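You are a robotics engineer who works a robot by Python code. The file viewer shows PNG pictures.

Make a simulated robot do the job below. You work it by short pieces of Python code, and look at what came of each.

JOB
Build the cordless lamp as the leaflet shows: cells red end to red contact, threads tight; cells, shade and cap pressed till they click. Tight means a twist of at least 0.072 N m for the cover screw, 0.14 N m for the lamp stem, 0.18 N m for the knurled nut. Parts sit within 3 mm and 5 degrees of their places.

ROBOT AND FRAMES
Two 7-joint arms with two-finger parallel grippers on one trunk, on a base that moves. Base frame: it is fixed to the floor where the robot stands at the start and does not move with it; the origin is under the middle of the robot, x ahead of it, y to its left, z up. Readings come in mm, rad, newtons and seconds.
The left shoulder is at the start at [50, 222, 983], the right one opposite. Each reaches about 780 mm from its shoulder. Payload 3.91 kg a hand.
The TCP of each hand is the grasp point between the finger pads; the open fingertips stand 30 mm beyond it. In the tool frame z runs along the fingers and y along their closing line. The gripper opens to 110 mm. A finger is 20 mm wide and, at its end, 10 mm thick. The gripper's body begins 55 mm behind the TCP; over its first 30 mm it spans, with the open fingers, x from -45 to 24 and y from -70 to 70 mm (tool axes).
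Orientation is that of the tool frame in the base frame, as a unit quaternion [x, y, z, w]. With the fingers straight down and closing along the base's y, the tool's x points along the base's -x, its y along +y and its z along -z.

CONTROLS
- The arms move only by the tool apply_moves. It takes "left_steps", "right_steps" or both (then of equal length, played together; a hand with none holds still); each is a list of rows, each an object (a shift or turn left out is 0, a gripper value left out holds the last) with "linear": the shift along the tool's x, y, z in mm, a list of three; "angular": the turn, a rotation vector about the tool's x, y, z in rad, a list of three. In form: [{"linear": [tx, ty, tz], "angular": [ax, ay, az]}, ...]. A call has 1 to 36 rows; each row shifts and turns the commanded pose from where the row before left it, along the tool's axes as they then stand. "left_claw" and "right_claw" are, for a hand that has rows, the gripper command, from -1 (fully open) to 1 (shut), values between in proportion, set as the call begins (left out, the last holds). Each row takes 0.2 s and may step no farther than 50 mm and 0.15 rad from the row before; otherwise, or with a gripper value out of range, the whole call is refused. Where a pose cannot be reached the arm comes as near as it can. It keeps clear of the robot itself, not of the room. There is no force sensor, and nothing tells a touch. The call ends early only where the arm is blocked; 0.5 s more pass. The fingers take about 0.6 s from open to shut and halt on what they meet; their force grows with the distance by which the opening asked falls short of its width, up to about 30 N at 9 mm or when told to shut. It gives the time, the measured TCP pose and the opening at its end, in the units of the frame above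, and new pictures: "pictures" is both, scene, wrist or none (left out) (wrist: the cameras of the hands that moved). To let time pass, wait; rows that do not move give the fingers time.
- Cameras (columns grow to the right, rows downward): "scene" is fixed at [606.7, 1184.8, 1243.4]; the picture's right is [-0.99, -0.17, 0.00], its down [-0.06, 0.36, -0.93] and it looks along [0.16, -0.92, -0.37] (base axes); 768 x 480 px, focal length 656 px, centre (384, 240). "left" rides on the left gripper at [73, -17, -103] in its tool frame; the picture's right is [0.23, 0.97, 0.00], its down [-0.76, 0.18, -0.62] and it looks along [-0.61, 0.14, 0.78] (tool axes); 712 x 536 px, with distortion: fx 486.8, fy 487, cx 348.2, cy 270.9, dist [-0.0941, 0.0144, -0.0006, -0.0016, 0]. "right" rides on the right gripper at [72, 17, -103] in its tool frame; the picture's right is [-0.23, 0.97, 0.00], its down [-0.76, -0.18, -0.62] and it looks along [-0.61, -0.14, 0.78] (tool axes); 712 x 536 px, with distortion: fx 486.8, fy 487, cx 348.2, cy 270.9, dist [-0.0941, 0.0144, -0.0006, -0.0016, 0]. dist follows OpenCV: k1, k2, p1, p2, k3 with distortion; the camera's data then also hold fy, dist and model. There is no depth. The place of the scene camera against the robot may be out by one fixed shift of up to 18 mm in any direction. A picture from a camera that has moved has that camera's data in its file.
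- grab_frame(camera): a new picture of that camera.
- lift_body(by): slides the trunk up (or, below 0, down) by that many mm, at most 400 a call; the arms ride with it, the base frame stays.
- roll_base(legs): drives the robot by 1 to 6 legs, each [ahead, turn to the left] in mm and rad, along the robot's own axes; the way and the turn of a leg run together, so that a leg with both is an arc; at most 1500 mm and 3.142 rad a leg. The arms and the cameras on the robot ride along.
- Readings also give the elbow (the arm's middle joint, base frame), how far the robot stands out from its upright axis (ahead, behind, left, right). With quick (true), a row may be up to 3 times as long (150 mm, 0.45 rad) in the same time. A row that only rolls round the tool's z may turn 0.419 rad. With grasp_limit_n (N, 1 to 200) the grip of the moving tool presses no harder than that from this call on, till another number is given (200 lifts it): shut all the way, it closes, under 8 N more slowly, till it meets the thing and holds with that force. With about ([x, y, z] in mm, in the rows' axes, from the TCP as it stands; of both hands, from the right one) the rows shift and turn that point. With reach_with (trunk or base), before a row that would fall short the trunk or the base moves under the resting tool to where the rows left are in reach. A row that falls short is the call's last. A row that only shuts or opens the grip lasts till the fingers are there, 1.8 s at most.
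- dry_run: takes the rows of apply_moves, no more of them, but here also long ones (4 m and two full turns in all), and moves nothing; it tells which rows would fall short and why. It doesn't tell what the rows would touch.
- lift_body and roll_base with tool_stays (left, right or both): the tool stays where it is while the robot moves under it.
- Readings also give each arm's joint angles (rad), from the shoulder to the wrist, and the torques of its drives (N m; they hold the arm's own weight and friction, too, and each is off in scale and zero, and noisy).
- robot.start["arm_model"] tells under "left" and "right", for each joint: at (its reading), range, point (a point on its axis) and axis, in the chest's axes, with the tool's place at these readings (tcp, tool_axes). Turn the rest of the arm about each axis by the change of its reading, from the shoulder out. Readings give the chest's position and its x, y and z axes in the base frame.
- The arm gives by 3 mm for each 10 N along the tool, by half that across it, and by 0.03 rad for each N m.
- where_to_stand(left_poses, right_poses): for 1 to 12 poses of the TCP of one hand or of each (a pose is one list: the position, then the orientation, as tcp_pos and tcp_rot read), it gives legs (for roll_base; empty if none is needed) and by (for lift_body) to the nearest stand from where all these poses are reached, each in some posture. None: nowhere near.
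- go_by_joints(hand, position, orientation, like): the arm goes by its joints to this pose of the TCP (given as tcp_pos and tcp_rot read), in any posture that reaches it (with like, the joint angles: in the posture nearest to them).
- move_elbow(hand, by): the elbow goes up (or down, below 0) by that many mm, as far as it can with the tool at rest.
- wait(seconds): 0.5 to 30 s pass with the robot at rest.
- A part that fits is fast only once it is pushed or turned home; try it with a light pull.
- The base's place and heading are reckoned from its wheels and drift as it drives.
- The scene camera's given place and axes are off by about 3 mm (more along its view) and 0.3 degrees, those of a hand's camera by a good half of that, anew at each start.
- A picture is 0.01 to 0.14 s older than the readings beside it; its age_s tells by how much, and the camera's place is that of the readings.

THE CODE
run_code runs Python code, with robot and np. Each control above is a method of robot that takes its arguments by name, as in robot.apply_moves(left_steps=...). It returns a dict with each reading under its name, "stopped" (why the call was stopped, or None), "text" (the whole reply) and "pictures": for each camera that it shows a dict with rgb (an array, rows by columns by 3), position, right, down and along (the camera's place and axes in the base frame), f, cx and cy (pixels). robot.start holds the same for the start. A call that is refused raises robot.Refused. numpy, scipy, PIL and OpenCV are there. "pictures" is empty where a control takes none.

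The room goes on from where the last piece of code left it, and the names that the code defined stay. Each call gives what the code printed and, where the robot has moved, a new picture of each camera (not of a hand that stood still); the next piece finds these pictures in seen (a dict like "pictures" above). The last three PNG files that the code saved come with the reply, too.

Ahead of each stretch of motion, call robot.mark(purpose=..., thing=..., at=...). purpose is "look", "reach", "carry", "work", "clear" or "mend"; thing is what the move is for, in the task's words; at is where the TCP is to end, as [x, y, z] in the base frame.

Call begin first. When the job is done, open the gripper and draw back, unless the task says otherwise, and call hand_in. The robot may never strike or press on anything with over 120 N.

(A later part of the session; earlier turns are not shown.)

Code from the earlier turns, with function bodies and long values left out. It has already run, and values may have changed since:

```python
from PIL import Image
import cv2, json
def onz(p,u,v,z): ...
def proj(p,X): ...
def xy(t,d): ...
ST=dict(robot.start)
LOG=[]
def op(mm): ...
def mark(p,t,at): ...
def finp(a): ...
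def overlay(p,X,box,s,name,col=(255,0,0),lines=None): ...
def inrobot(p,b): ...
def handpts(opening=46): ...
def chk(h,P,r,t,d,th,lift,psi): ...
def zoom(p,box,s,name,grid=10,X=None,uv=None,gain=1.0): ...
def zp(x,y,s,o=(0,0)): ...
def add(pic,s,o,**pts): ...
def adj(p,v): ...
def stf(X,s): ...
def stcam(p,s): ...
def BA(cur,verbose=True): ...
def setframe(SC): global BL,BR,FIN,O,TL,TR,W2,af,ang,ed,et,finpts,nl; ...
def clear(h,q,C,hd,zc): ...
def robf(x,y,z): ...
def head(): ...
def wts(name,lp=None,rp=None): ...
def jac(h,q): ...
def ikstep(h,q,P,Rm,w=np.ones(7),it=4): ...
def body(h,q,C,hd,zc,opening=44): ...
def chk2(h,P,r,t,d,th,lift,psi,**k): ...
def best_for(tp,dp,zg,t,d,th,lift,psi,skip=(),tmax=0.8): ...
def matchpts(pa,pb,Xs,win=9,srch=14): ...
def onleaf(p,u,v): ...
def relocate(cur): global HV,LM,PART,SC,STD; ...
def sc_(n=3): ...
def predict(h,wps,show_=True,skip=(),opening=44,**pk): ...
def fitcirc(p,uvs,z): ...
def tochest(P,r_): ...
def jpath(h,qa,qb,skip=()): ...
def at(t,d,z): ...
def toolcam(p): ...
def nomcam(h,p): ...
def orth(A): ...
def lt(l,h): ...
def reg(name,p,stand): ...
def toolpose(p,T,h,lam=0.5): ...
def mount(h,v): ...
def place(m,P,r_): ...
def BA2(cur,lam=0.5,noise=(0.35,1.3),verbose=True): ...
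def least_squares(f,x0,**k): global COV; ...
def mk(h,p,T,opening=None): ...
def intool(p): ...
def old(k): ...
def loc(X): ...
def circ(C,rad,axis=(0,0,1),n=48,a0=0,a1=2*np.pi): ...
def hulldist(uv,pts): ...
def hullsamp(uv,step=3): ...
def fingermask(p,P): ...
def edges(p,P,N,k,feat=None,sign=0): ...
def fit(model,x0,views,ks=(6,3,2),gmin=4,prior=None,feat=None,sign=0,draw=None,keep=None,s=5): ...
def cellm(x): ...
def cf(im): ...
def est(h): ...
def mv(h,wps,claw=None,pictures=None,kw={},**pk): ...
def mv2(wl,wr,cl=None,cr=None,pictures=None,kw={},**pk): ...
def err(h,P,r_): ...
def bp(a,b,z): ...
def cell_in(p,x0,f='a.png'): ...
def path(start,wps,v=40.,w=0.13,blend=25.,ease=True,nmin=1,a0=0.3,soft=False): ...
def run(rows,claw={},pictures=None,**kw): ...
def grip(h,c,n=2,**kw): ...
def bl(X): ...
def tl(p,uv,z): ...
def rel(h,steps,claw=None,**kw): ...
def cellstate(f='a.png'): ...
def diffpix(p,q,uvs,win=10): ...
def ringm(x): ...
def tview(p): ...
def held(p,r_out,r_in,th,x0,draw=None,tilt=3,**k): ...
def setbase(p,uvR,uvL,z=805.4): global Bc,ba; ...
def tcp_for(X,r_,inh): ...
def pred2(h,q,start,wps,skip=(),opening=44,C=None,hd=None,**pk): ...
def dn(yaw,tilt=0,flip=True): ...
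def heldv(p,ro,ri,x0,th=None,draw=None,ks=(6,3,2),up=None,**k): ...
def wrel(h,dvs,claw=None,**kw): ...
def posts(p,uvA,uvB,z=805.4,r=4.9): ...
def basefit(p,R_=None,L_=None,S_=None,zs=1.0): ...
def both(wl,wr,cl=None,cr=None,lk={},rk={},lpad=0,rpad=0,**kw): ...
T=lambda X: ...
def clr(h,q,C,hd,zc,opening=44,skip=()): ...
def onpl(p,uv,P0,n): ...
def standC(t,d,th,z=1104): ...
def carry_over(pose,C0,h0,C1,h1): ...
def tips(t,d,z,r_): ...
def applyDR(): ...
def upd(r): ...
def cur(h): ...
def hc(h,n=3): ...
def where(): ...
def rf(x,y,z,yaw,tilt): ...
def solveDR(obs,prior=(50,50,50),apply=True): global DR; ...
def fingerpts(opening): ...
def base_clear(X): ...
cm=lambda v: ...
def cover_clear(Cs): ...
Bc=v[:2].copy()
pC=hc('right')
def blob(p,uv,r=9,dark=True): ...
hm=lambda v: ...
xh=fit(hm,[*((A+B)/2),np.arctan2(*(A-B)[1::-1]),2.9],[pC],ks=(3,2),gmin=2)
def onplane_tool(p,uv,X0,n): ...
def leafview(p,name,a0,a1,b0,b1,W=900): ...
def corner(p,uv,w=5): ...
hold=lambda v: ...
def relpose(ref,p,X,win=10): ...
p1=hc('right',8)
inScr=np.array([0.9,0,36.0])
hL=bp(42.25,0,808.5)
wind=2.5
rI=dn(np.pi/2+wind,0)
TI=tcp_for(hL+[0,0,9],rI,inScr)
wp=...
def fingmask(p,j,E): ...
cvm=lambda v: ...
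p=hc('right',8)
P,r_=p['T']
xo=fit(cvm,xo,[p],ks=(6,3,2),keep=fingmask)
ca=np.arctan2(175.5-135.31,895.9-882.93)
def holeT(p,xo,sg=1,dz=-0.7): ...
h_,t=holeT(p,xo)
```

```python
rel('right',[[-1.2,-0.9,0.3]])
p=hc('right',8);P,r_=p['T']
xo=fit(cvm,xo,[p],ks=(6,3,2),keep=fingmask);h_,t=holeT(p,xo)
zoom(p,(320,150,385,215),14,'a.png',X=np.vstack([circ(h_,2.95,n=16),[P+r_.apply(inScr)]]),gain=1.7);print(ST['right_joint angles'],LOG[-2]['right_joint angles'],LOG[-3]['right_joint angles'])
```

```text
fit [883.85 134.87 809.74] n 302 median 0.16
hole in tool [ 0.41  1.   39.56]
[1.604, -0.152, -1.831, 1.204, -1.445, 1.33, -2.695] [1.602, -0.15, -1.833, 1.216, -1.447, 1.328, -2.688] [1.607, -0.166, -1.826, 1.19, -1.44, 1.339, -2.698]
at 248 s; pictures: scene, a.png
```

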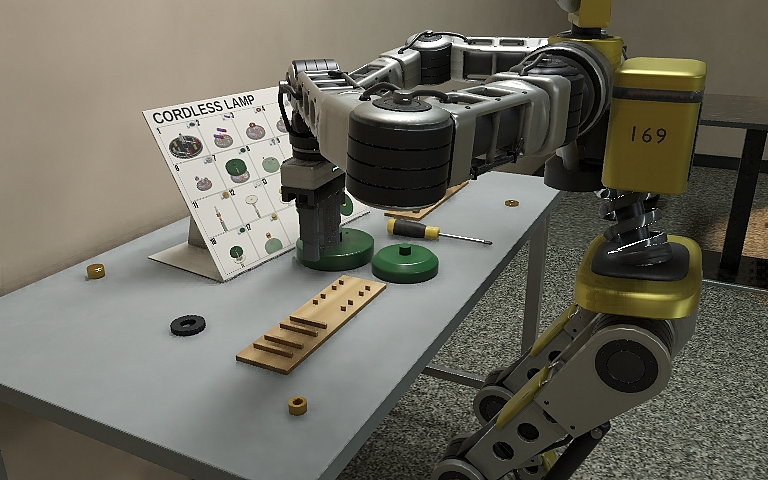

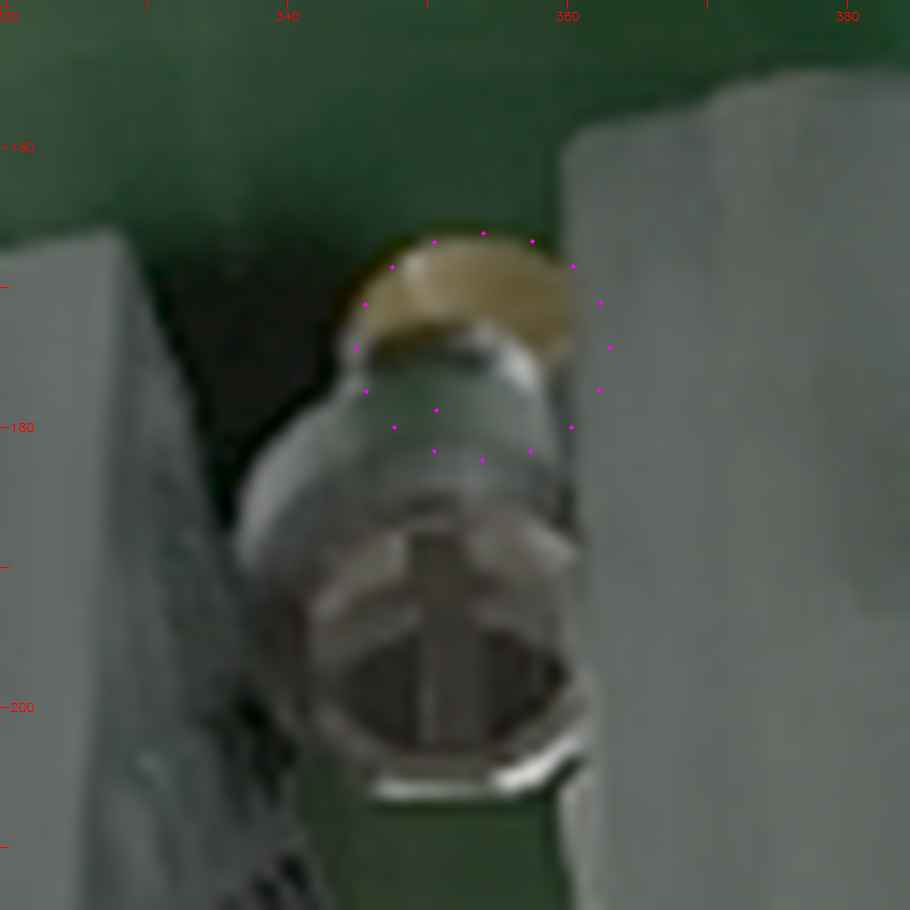

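```python
def look1(name='a.png',sg=1):
    global p,xo,P,r_
    p=hc('right',8);P,r_=p['T'];xo=fit(cvm,xo,[p],ks=(6,3,2),keep=fingmask);h_,t=holeT(p,xo,sg)
    zoom(p,(320,150,385,215),14,name,X=np.vstack([circ(h_,2.95,n=16),[P+r_.apply(inScr)]]),gain=1.7);return t
pb=p
rel('right',[[0.3,0.5,1.4],[0,0,1.2]])
t=look1();print(diffpix(pb,p,[(350,196)],win=9))
```

```text
fit [884.05 134.88 810.12] n 274 median 0.23
hole in tool [ 0.75 -0.28 36.92]
[(-1.1, -1.2, 0.76)]
at 248 s; pictures: scene, a.png
```

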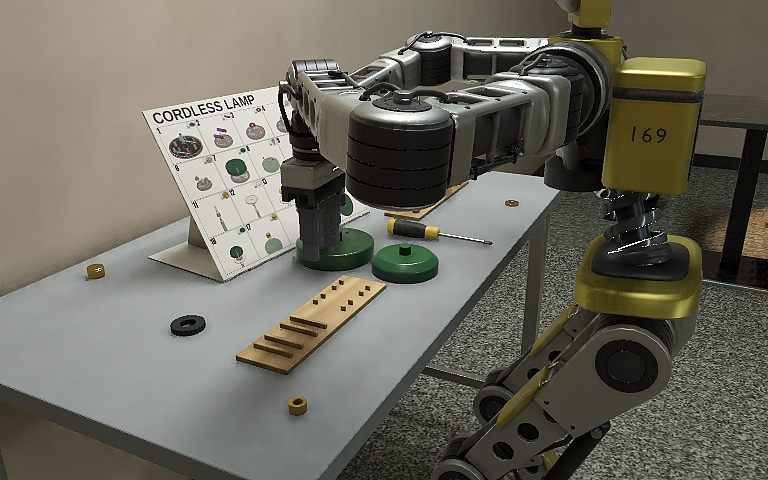

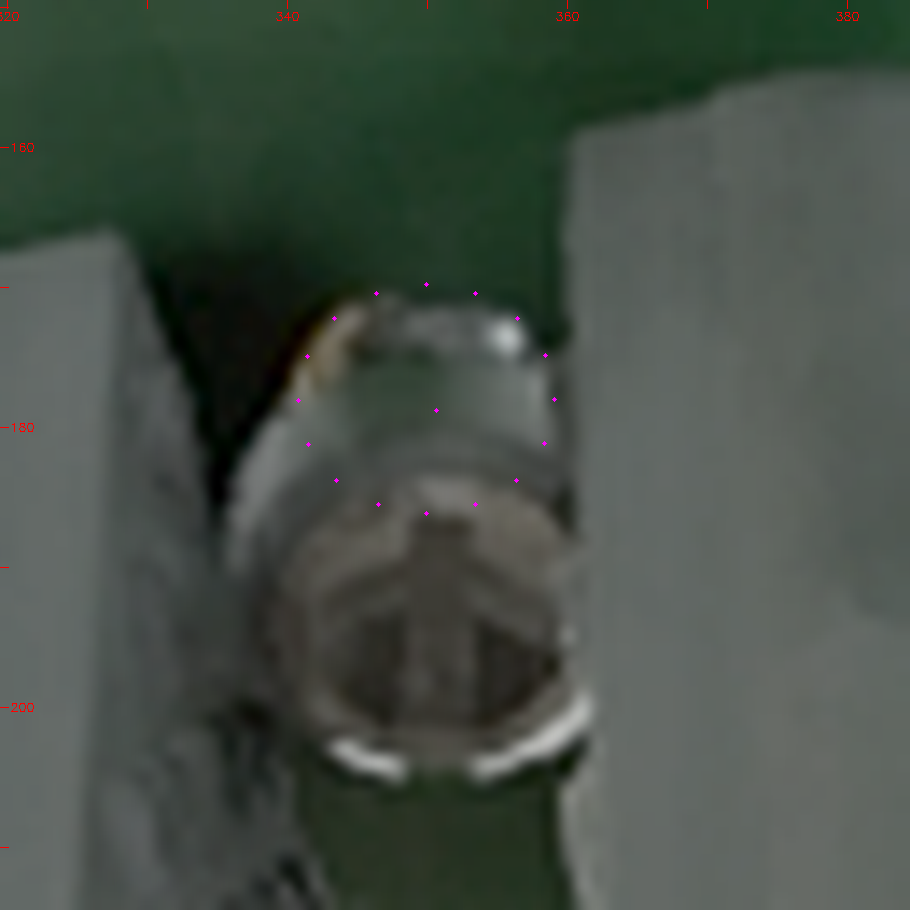

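```python
pb=p
rel('right',[[0,0,1.3],[0,0,1.2]])
t=look1();print(diffpix(pb,p,[(350,196),(220,135)],win=9),ST['right_opening'],ST['right_joint torques'],LOG[-2]['right_joint torques'])
```

```text
fit [883.61 133.89 810.1 ] n 267 median 0.24
hole in tool [ 0.87 -0.57 35.6 ]
[(0.0, 0.0, 0.99), (-2.9, 2.2, 0.97)] 8.1 [11.38, -0.24, 3.18, -2.03, -0.16, -0.08, -0.05] [12.79, 1.06, 4.25, -1.57, -0.05, 0.02, 0.01]
at 249 s; pictures: scene, a.png
```

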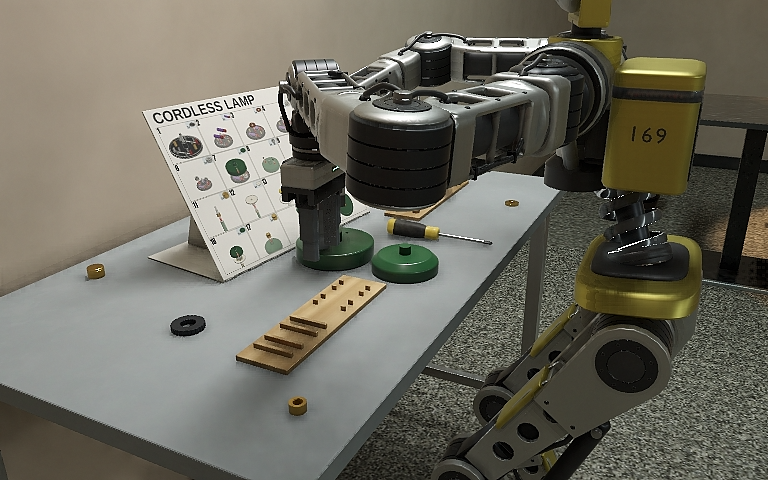

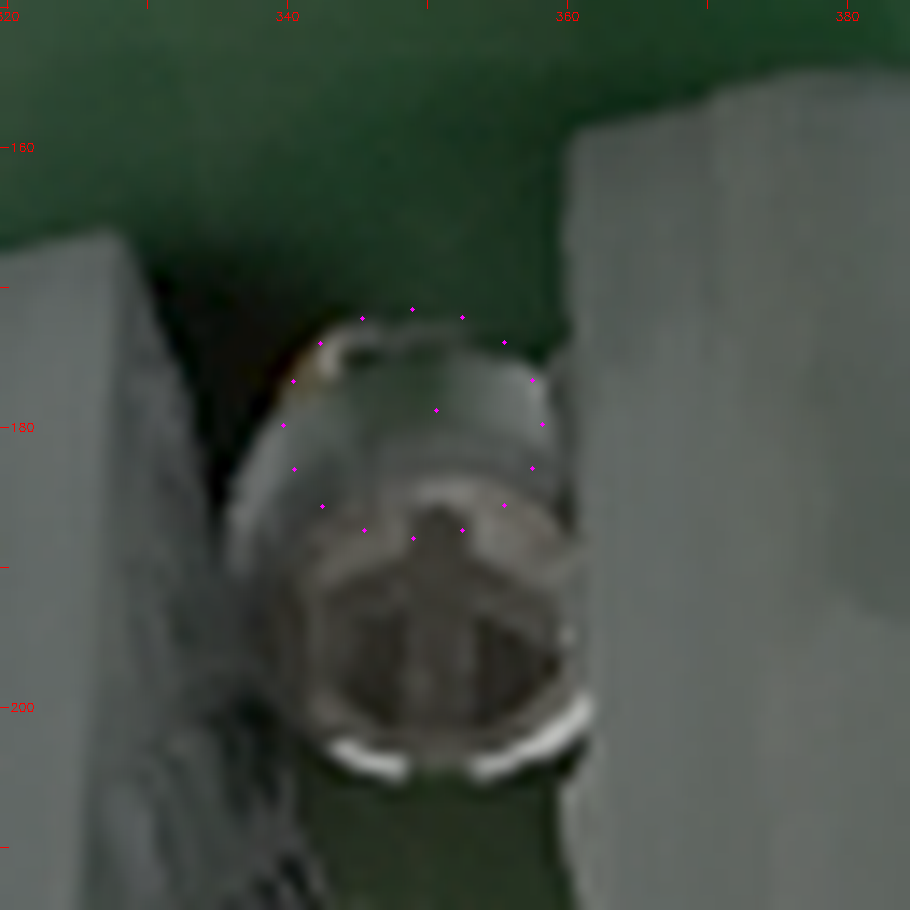

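```python
pb=p
mark('work','cover screw',P-[0,0,5])
rel('right',[[0,0,0.8],[0,0,0.7]])
t=look1();print(diffpix(pb,p,[(350,196),(218,137)],win=9),ST['right_opening'],ST['right_joint torques'])
```

```text
fit [883.75 133.8  810.1 ] n 267 median 0.24
hole in tool [ 0.85 -0.64 35.54]
[(-0.0, -0.0, 1.0), (-0.0, 0.2, 0.99)] 8.1 [10.29, 0.79, 2.25, -2.12, -0.26, 0.01, 0.0]
at 249 s; pictures: scene, a.png
```

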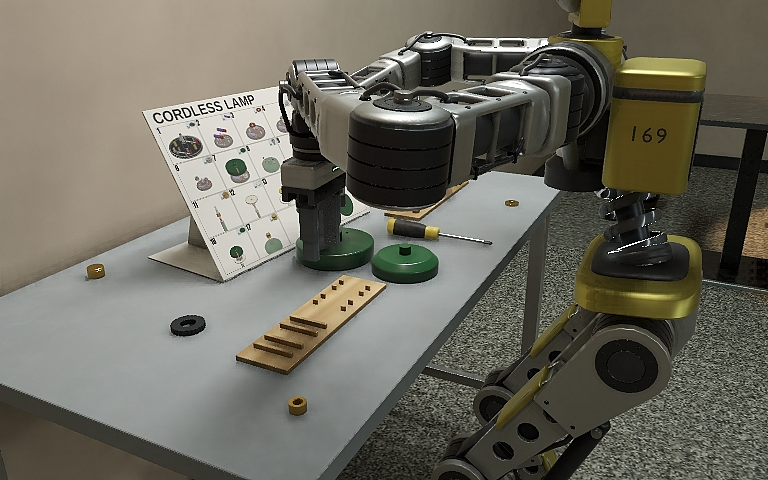

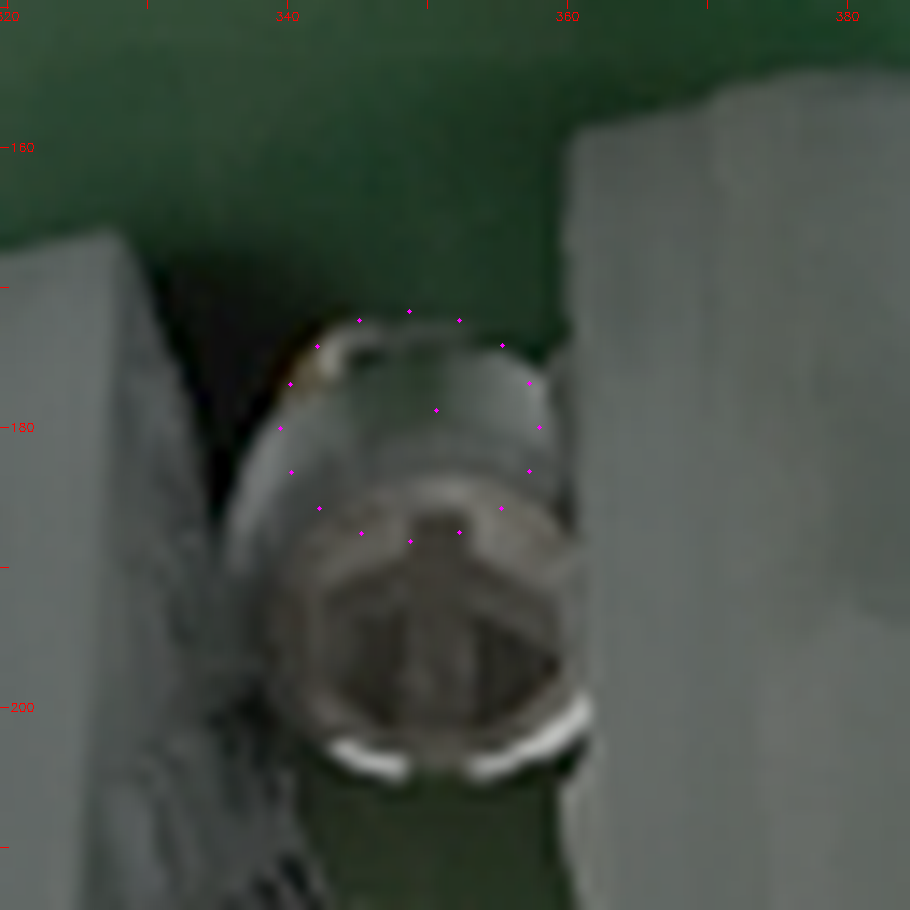

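```python
def turn(h,a,dz=0,about=None,step=0.15,claw=None,**kw):
    n=int(np.ceil(abs(a)/step+0.5));w=np.ones(n);w[0]=0.6;w[-1]=0.6 if n>1 else 1
    while (abs(a)*w/w.sum()).max()>step: w=np.r_[w[:1],1,w[1:]]
    w=w/w.sum();rows=[({'angular':[0,0,float(a*k)],'linear':[0,0,float(dz*k)]} if dz else {'angular':[0,0,float(a*k)]}) for k in w]
    if about is not None:kw['about']=[float(c) for c in about]
    return run({h:rows},{h:claw},**kw)
pb=p;xo0=xo.copy()
turn('right',2.1,0.2,about=[1.2,-0.3,0])
t=look1();print(diffpix(pb,p,[(350,196)],win=9),ST['right_opening'],ST['right_joint torques'],ST['right_joint angles'],xo-xo0)
```

```text
fit [882.85 134.9  810.51] n 370 median 0.29
hole in tool [ 0.47 -0.23 34.91]
[(-10.2, 1.2, 0.49)] 8.1 [11.34, 2.07, 1.65, -2.18, -0.22, 0.37, 0.0] [1.66, -0.175, -1.939, 1.203, -1.34, 1.244, -0.618] [-0.9   1.11  0.42]
at 253 s; pictures: scene, right, a.png
```

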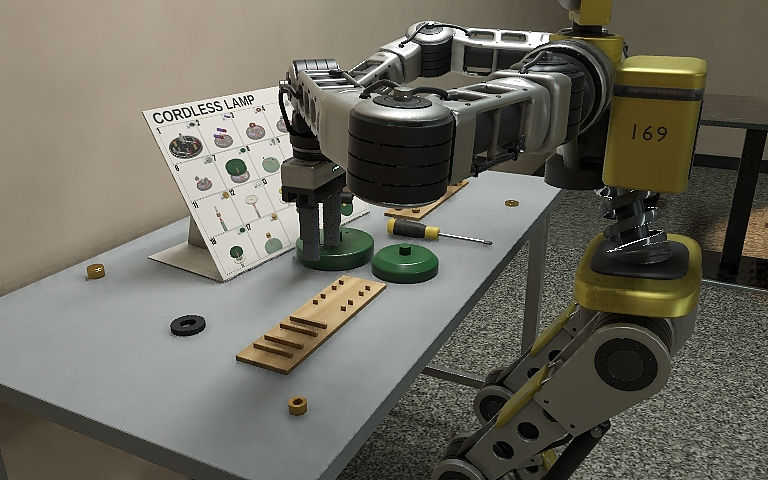

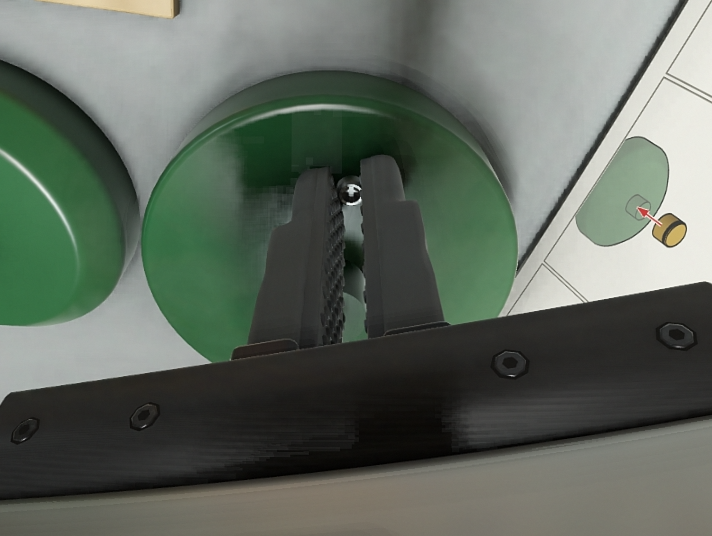

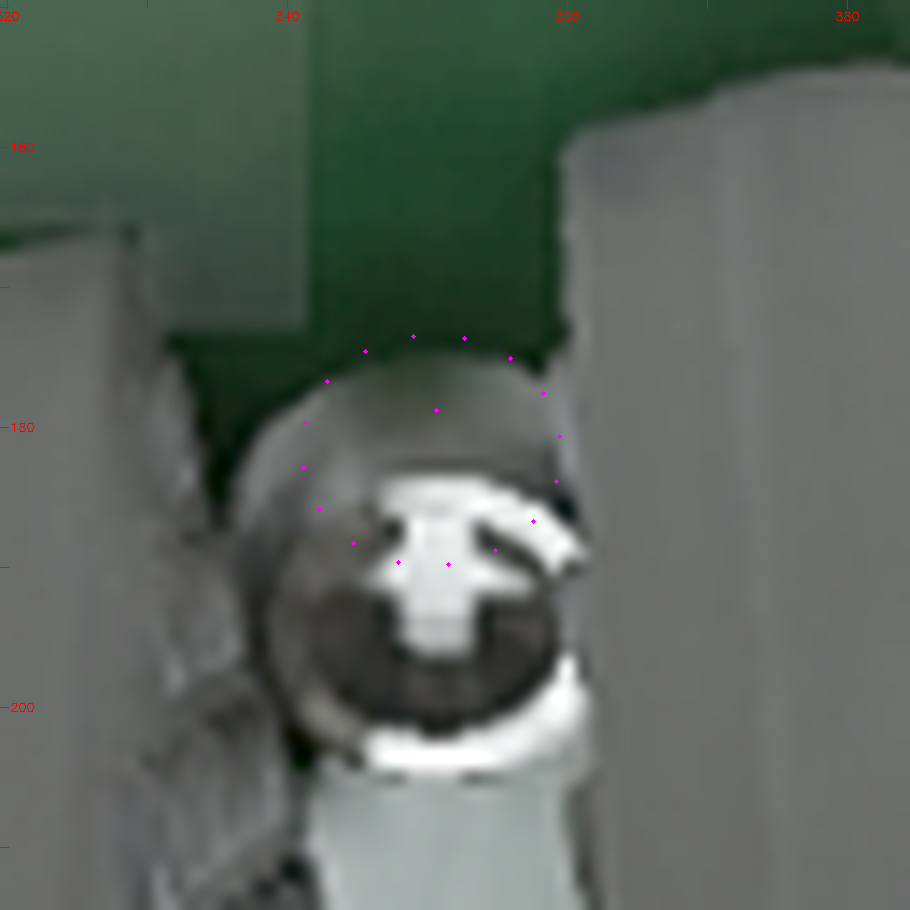

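```python
pb=p
turn('right',3.45,0.5,about=[1.2,-0.3,0])
t=look1();print(ST['right_opening'],ST['right_joint torques'],ST['right_joint angles'],xo-xo0)
```

```text
fit [883.91 133.24 809.89] n 284 median 0.14
hole in tool [ 1.23 -0.09 34.03]
8.1 [11.12, 1.97, 2.39, -1.68, 0.31, 0.08, 0.04] [1.787, -0.237, -2.112, 1.201, -1.124, 1.119, 2.787] [ 0.17 -0.55 -0.21]
at 258 s; pictures: scene, right, a.png
```

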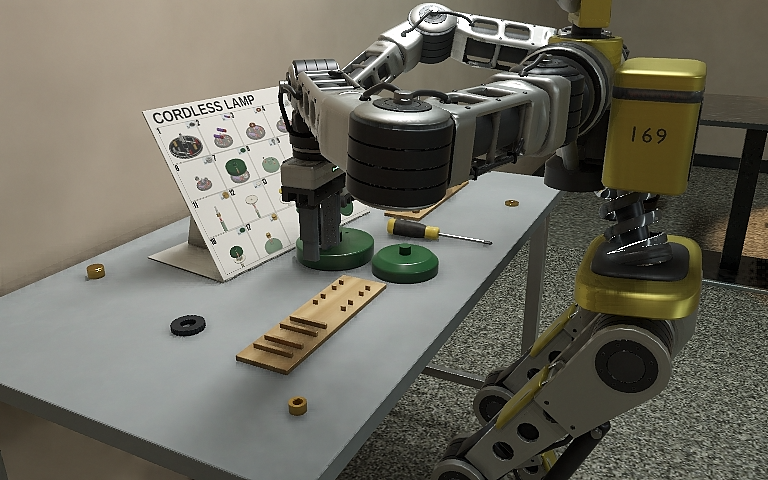

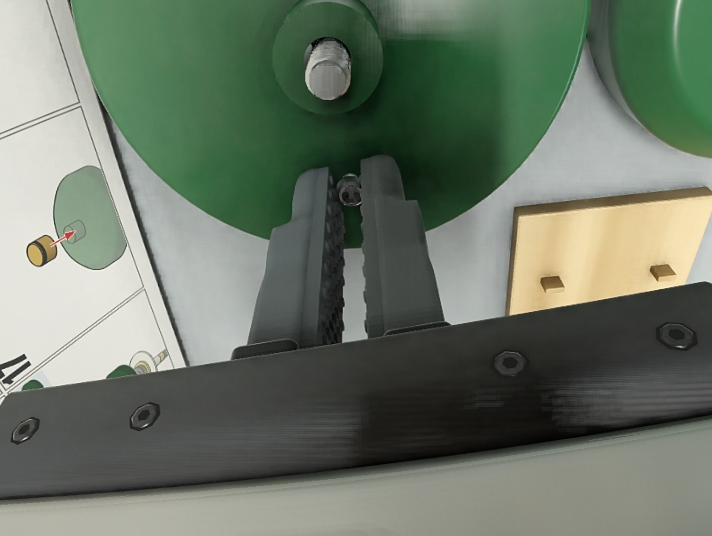

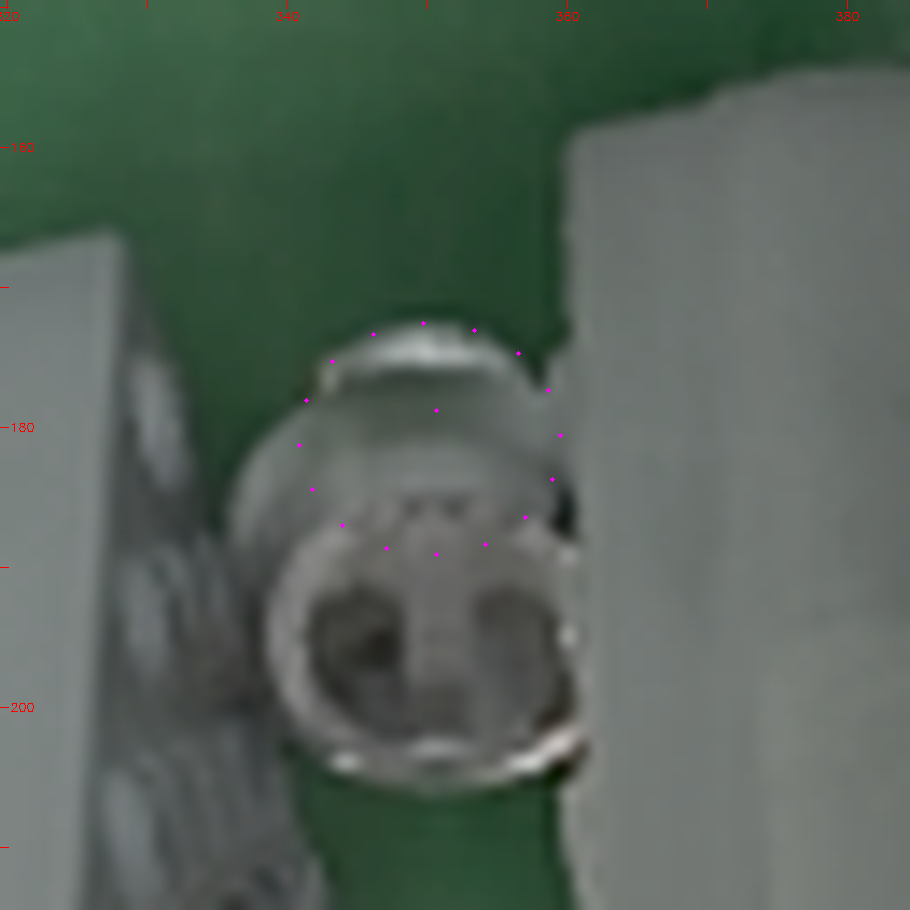

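```python
def rollrows(a,step=0.41):
    n=1
    while True:
        w=np.ones(n)
        if n>2:w[0]=0.55;w[-1]=0.45
        if (abs(a)*w/w.sum()).max()<=step:break
        n+=1
    return [{'angular':[0,0,float(a*k)]} for k in w/w.sum()]
def lin(*v): return {'linear':[float(a) for a in v]}
run({'right':[lin(0,0,-1.2),lin(1.25,-0.3,-1.3)]+rollrows(-5.55)},{'right':op(17)},grasp_limit_n=200)
t=look1();print(ST['right_opening'],ST['right_joint angles'],xo-xo0)
zoom(p,(310,140,395,225),11,'a.png',X=[P+r_.apply([0,0,z]) for z in(26,30,34.5)],gain=1.5)
```

```text
fit [884.18 132.91 810.73] n 283 median 0.2
hole in tool [-0.96 -0.1  34.88]
16.9 [1.576, -0.145, -1.808, 1.208, -1.484, 1.351, -2.695] [ 0.44 -0.89  0.63]
at 262 s; pictures: scene, right, a.png
```

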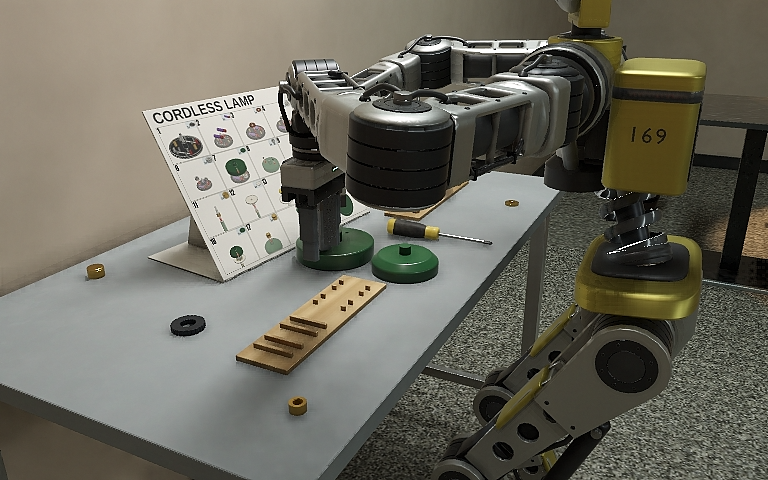

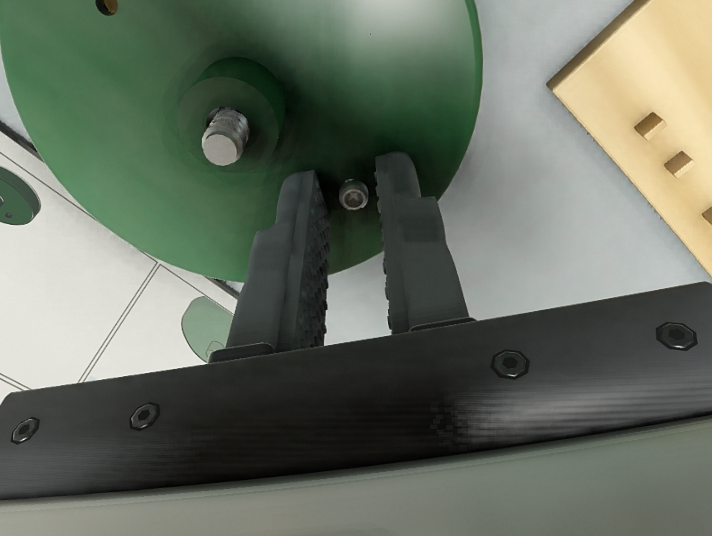

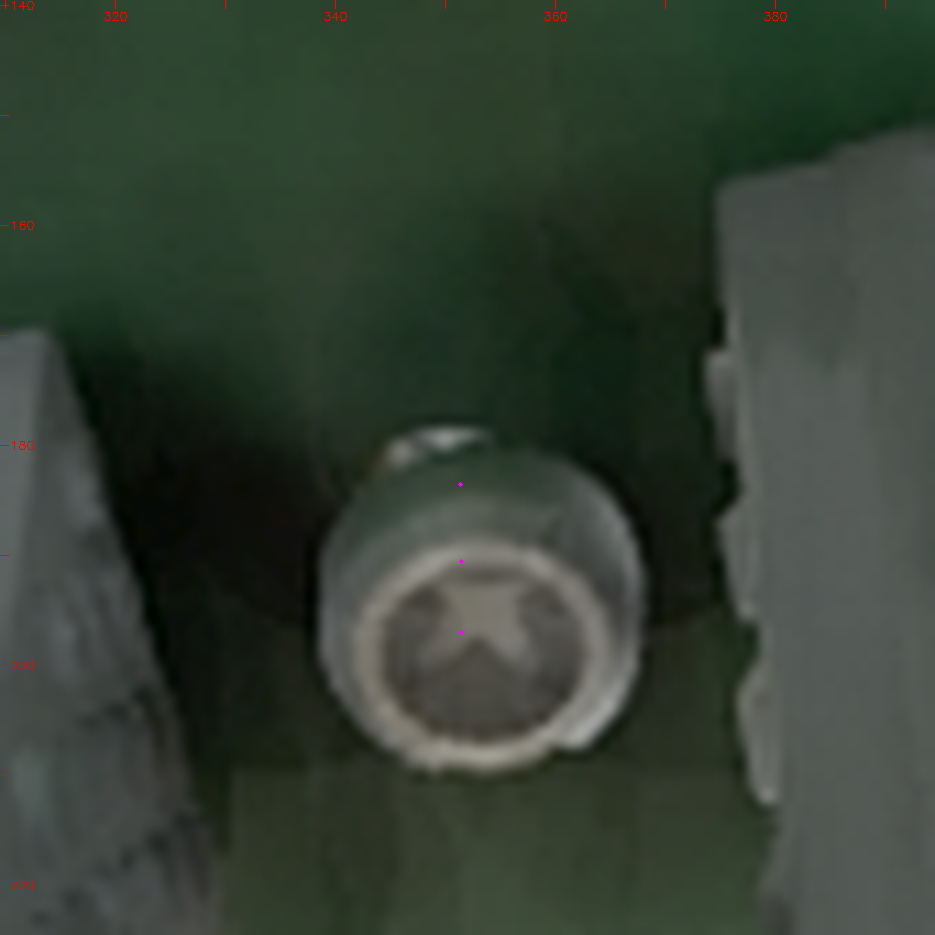

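```python
rel('right',[[-0.5,0.2,0]]+[[0,0,0]]*1,claw=1);print(ST['right_opening'])
pb=hc('right',4)
if 6.5<ST['right_opening']<9:
    run({'right':[lin(0,0,1.0)]+rollrows(5.55)},{'right':1})
t=look1();print(ST['right_opening'],ST['right_joint torques'],ST['right_joint angles'],xo-xo0)
Image.fromarray(np.hstack([zoom(q,(325,165,380,220),12,None,gain=1.6) for q in(pb,p)])).save('a.png')
```

```text
7.9
fit [883.25 133.69 810.05] n 292 median 0.15
hole in tool [-0.48  0.03 34.  ]
7.9 [12.76, 1.88, 4.06, -2.36, 0.36, 0.06, -0.01] [1.77, -0.223, -2.084, 1.206, -1.164, 1.141, 2.803] [-0.5  -0.11 -0.05]
at 266 s; pictures: scene, right, a.png
```

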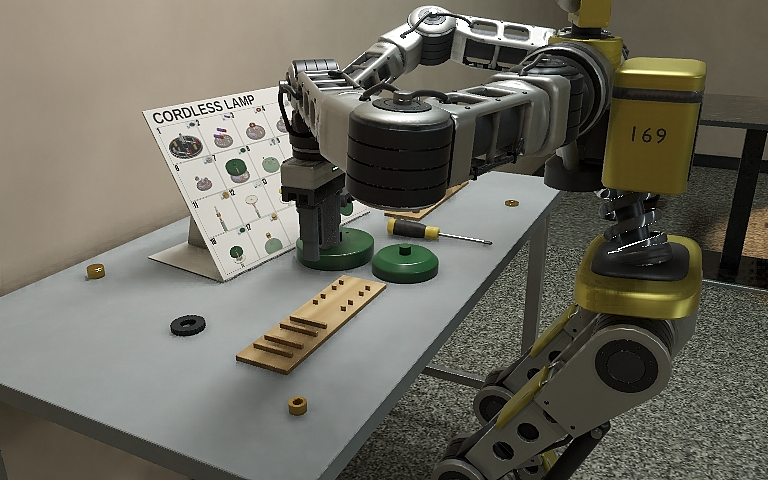

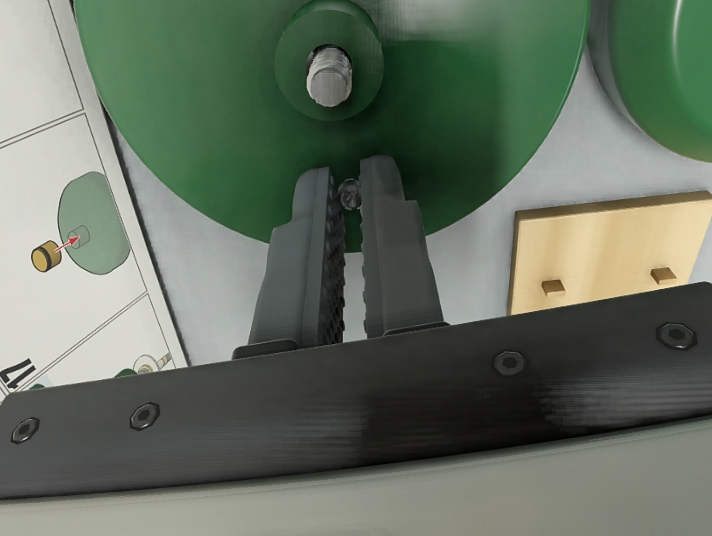

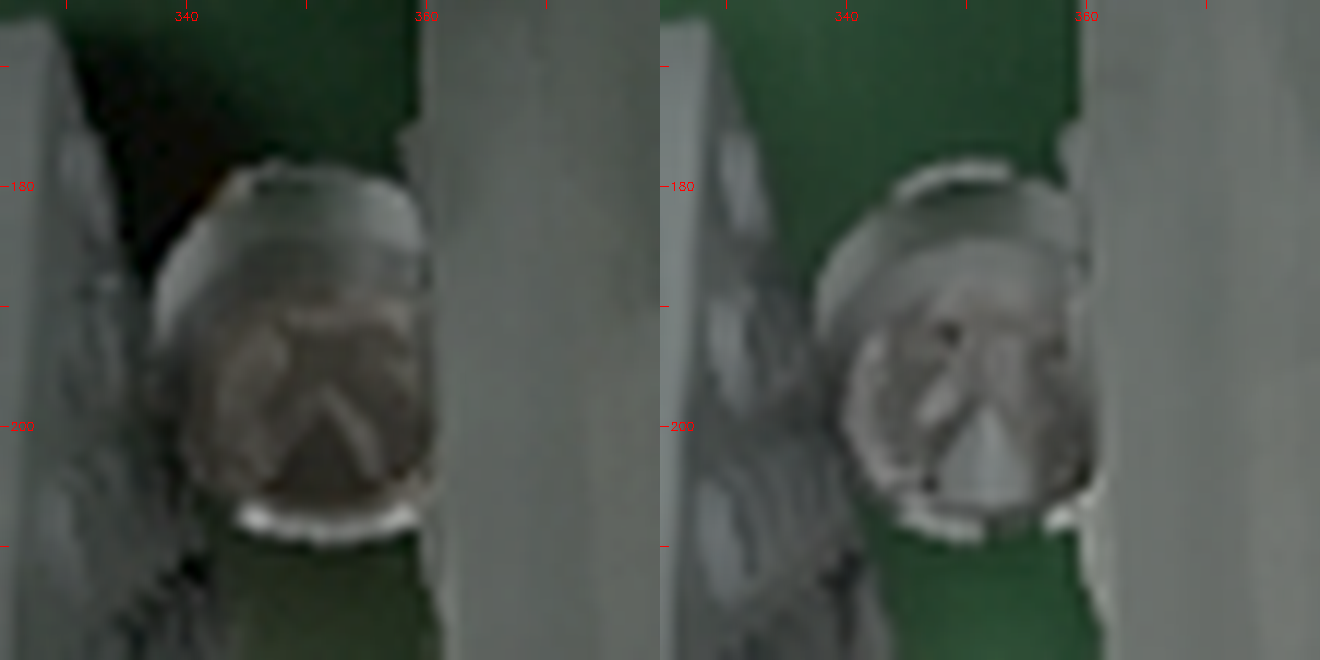

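```python
pV=[q for q in [None]]
import copy
def headh(p,uv,xo=None):
    """height of the screw head's top over the cover, from the cover's outline fit"""
    xo_=fit(cvm,xo,[p],ks=(4,2,2),keep=fingmask);h_=np.r_[xo_[:2]+42.25*np.array([np.cos(ca),np.sin(ca)]),xo_[2]];return h_
prev=seen.get('right')
run({'right':[lin(0,0,-0.3)]+rollrows(-5.55)},{'right':op(17)})
t=look1();print(ST['right_opening'],ST['right_joint angles'],xo-xo0);pV2=p
zoom(p,(310,140,395,225),11,'a.png',X=[P+r_.apply([0,0,z]) for z in(26,30,34.5)],gain=1.5)
```

```text
fit [883.86 133.55 810.78] n 267 median 0.21
hole in tool [ 0.47 -0.95 34.25]
16.8 [1.562, -0.148, -1.796, 1.196, -1.492, 1.358, -2.705] [ 0.12 -0.25  0.68]
at 270 s; pictures: scene, right, a.png
```

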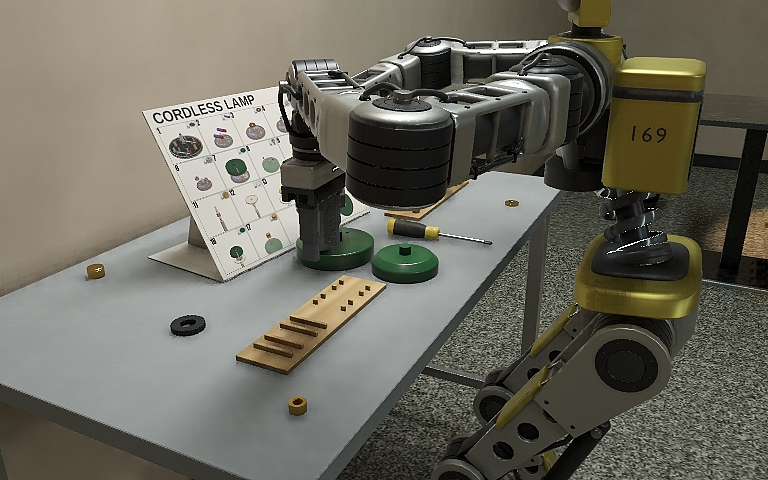

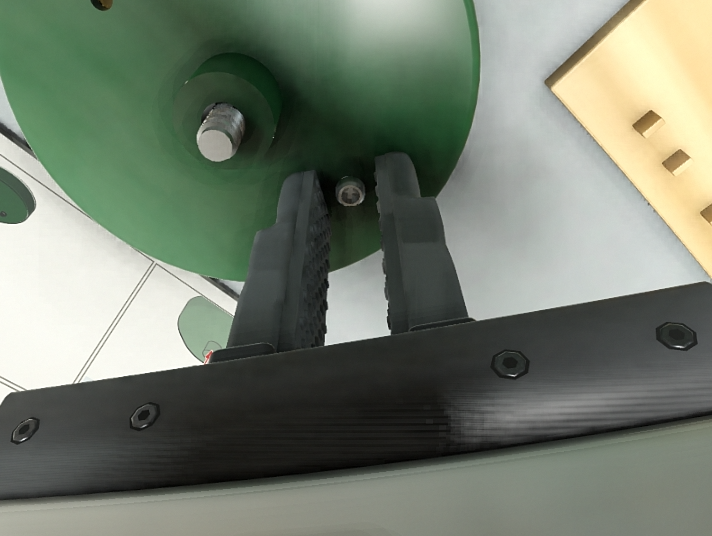

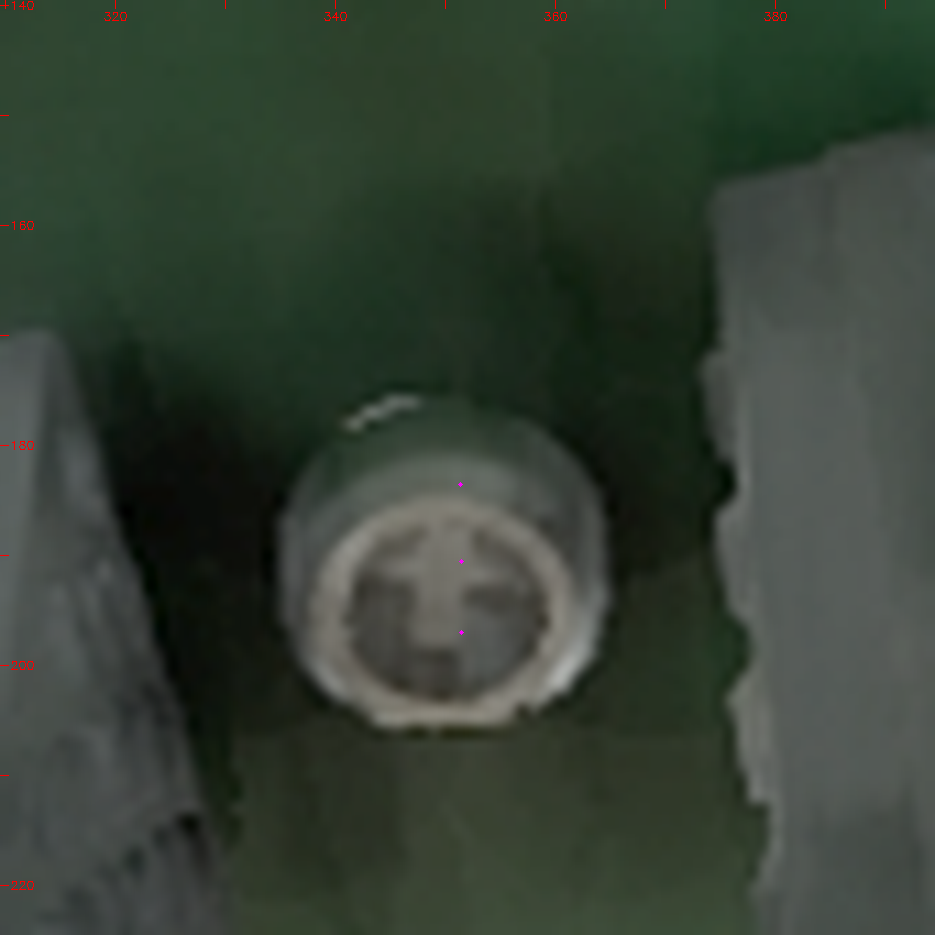

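```python
def headgap(p,xo,sg=1):
    """pixel of the head's top face and its height over the cover"""
    P,r_=p['T'];h_=np.r_[xo[:2]+sg*42.25*np.array([np.cos(ca),np.sin(ca)]),xo[2]-0.7]
    x=fit(lambda v:[circ([v[0],v[1],h_[2]+hg[0]],3.75)],h_[:2],[p],ks=(3,2,1.5),gmin=2,sign=0);uv=proj(p,[x[0],x[1],h_[2]+hg[0]])[0]
    zs=np.arange(2,12,0.05);e=[np.linalg.norm(proj(p,h_+[0,0,z])[0][1]-uv[1]) for z in zs];return uv,zs[int(np.argmin(e))]
hg=[7.9];print(headgap(pV2,xo))
ims=[];TQ=[]
def stroke(a,back=True,sg=1,dz=0.74,pre=0.0):
    global p,xo,P,r_
    grip('right',1,n=2)
    if not 6.8<ST['right_opening']<8.8: raise RuntimeError('bad grip')
    run({'right':[lin(0,0,dz*0.6)]+rollrows(a)},{'right':1})
    p=hc('right',4);x1=fit(cvm,xo,[p],ks=(6,3,2),keep=fingmask);tq=ST['right_joint torques'][6];print(' end q7',ST['right_joint angles'][6],'torque',tq,'cover moved',(x1-xo).round(1),'open',ST['right_opening']);TQ.append(tq)
    if np.linalg.norm((x1-xo)[:2])>4 or tq>0.1: raise RuntimeError('tight?')
    if back:
        q7=ST['right_joint angles'][6]
        run({'right':[lin(0,0,dz*0.4-pre)]+rollrows(-(q7+2.86)/0.993)},{'right':op(17)})
        t=look1(None,sg);hg[0]-=a*0.127;print(' gap',headgap(p,xo,sg),'expected',round(hg[0],2),'q7',ST['right_joint angles'][6]);ims.append(zoom(p,(325,165,380,220),7,None,gain=1.6));return t
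mark('work','cover screw',P-[0,0,4])
t=stroke(5.6,pre=0.4)
for i in range(3):t=stroke(5.78,pre=0.6*(34.9-0.73*(i+2)-t[2]))
Image.fromarray(np.hstack(ims)).save('a.png')
```

```text
fit [896.65 174.23] n 35 median 0.28
(array([349.82, 195.67]), np.float64(7.899999999999979))
opening 7.8
fit [882.64 133.09 810.16] n 297 median 0.14
 end q7 2.847 torque 0.0 cover moved [-1.2 -0.5 -0.6] open 7.8
fit [884.47 133.54 810.55] n 305 median 0.2
hole in tool [-0.61  0.05 33.62]
fit [897.16 174.28] n 34 median 0.28
 gap (array([353.99, 198.04]), np.float64(7.249999999999981)) expected 7.19 q7 -2.843
opening 7.7
fit [884.27 133.45 810.54] n 302 median 0.13
 end q7 2.876 torque -0.03 cover moved [-0.2 -0.1 -0. ] open 7.7
fit [883.84 133.27 809.91] n 293 median 0.22
hole in tool [-0.8  -0.67 32.71]
fit [896.96 173.79] n 34 median 0.17
 gap (array([350.52, 200.02]), np.float64(6.949999999999982)) expected 6.45 q7 -2.838
opening 7.9
fit [883.32 134.1  809.92] n 307 median 0.15
 end q7 2.885 torque -0.04 cover moved [-0.5  0.8  0. ] open 7.9
fit [883.43 134.45 810.55] n 304 median 0.21
hole in tool [-0.71  0.32 32.11]
fit [896.12 175.1 ] n 34 median 0.33
 gap (array([354.66, 198.06]), np.float64(5.699999999999987)) expected 5.72 q7 -2.845
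opening 7.7
fit [882.63 133.55 809.37] n 301 median 0.15
 end q7 2.889 torque 0.06 cover moved [-0.8 -0.9 -1.2] open 7.9
fit [882.95 133.85 810.37] n 298 median 0.19
hole in tool [ 0.75  0.82 31.57]
fit [895.96 174.55] n 29 median 0.27
 gap (array([354.78, 194.2 ]), np.float64(5.499999999999988)) expected 4.99 q7 -2.854
at 306 s; pictures: scene, right, a.png
```

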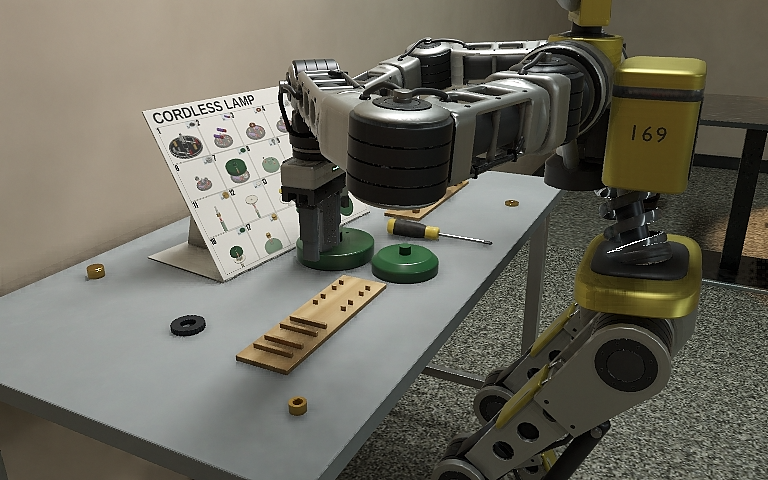

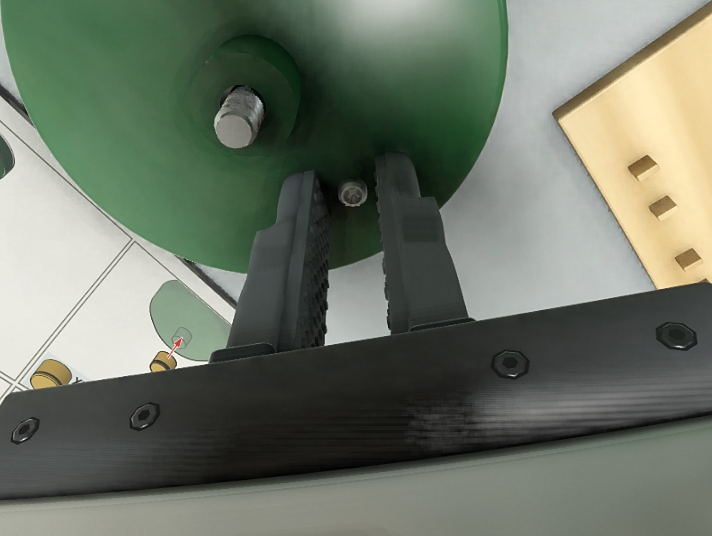

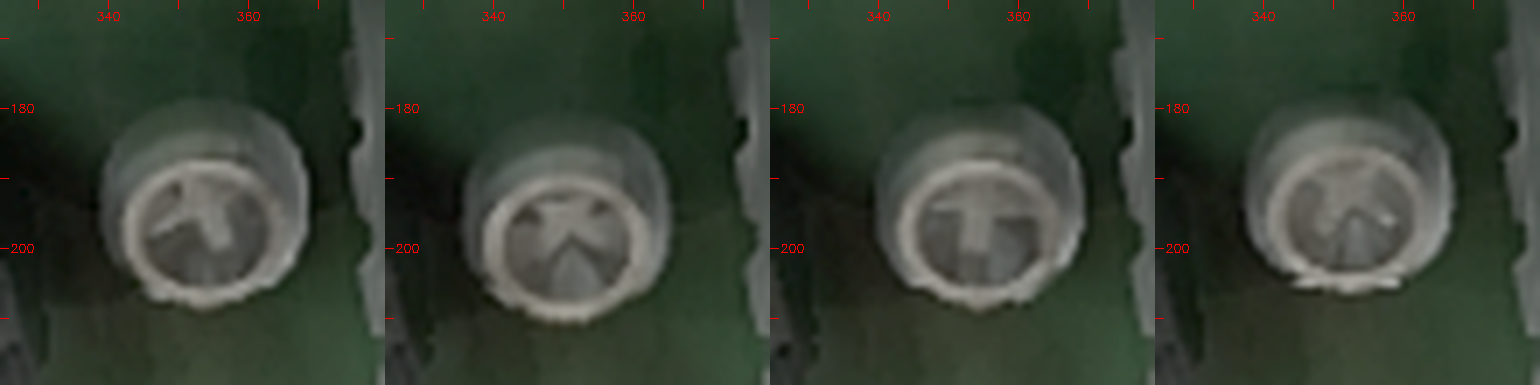

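```python
def tq7(h='right'): return ST[h+'_joint torques'][6]
def state(name=None,sg=1):
    global p,xo
    p=hc('right',6);P,r_=p['T'];xo=fit(cvm,xo,[p],ks=(10,6,3,2),keep=fingmask);s=P+r_.apply([0.3,0,30])
    print(' q7',ST['right_joint angles'][6],'torque',tq7(),'cover',xo,'angle',round(np.degrees(np.arctan2(*((s-xo)[1::-1]*sg))),1),'tips over cover',round(s[2]-xo[2]+0.7,1),'open',ST['right_opening'])
    return zoom(p,(328,170,375,215),9,name,gain=1.8)
im0=zoom(p,(328,170,375,215),9,None,gain=1.8)
grip('right',1,n=2);ims=[im0,state()]
run({'right':rollrows(0.5,0.2)},{'right':1});ims.append(state())
Image.fromarray(np.hstack(ims)).save('a.png')
```

```text
opening 8.0
fit [883.01 134.06 810.26] n 299 median 0.18
 q7 -2.855 torque -0.01 cover [883.01 134.06 810.26] angle 71.1 tips over cover 1.7 open 8.0
fit [882.66 133.48 810.4 ] n 258 median 0.23
 q7 -2.354 torque 0.08 cover [882.66 133.48 810.4 ] angle 71.1 tips over cover 1.4 open 7.6
at 308 s; pictures: scene, right, a.png
```

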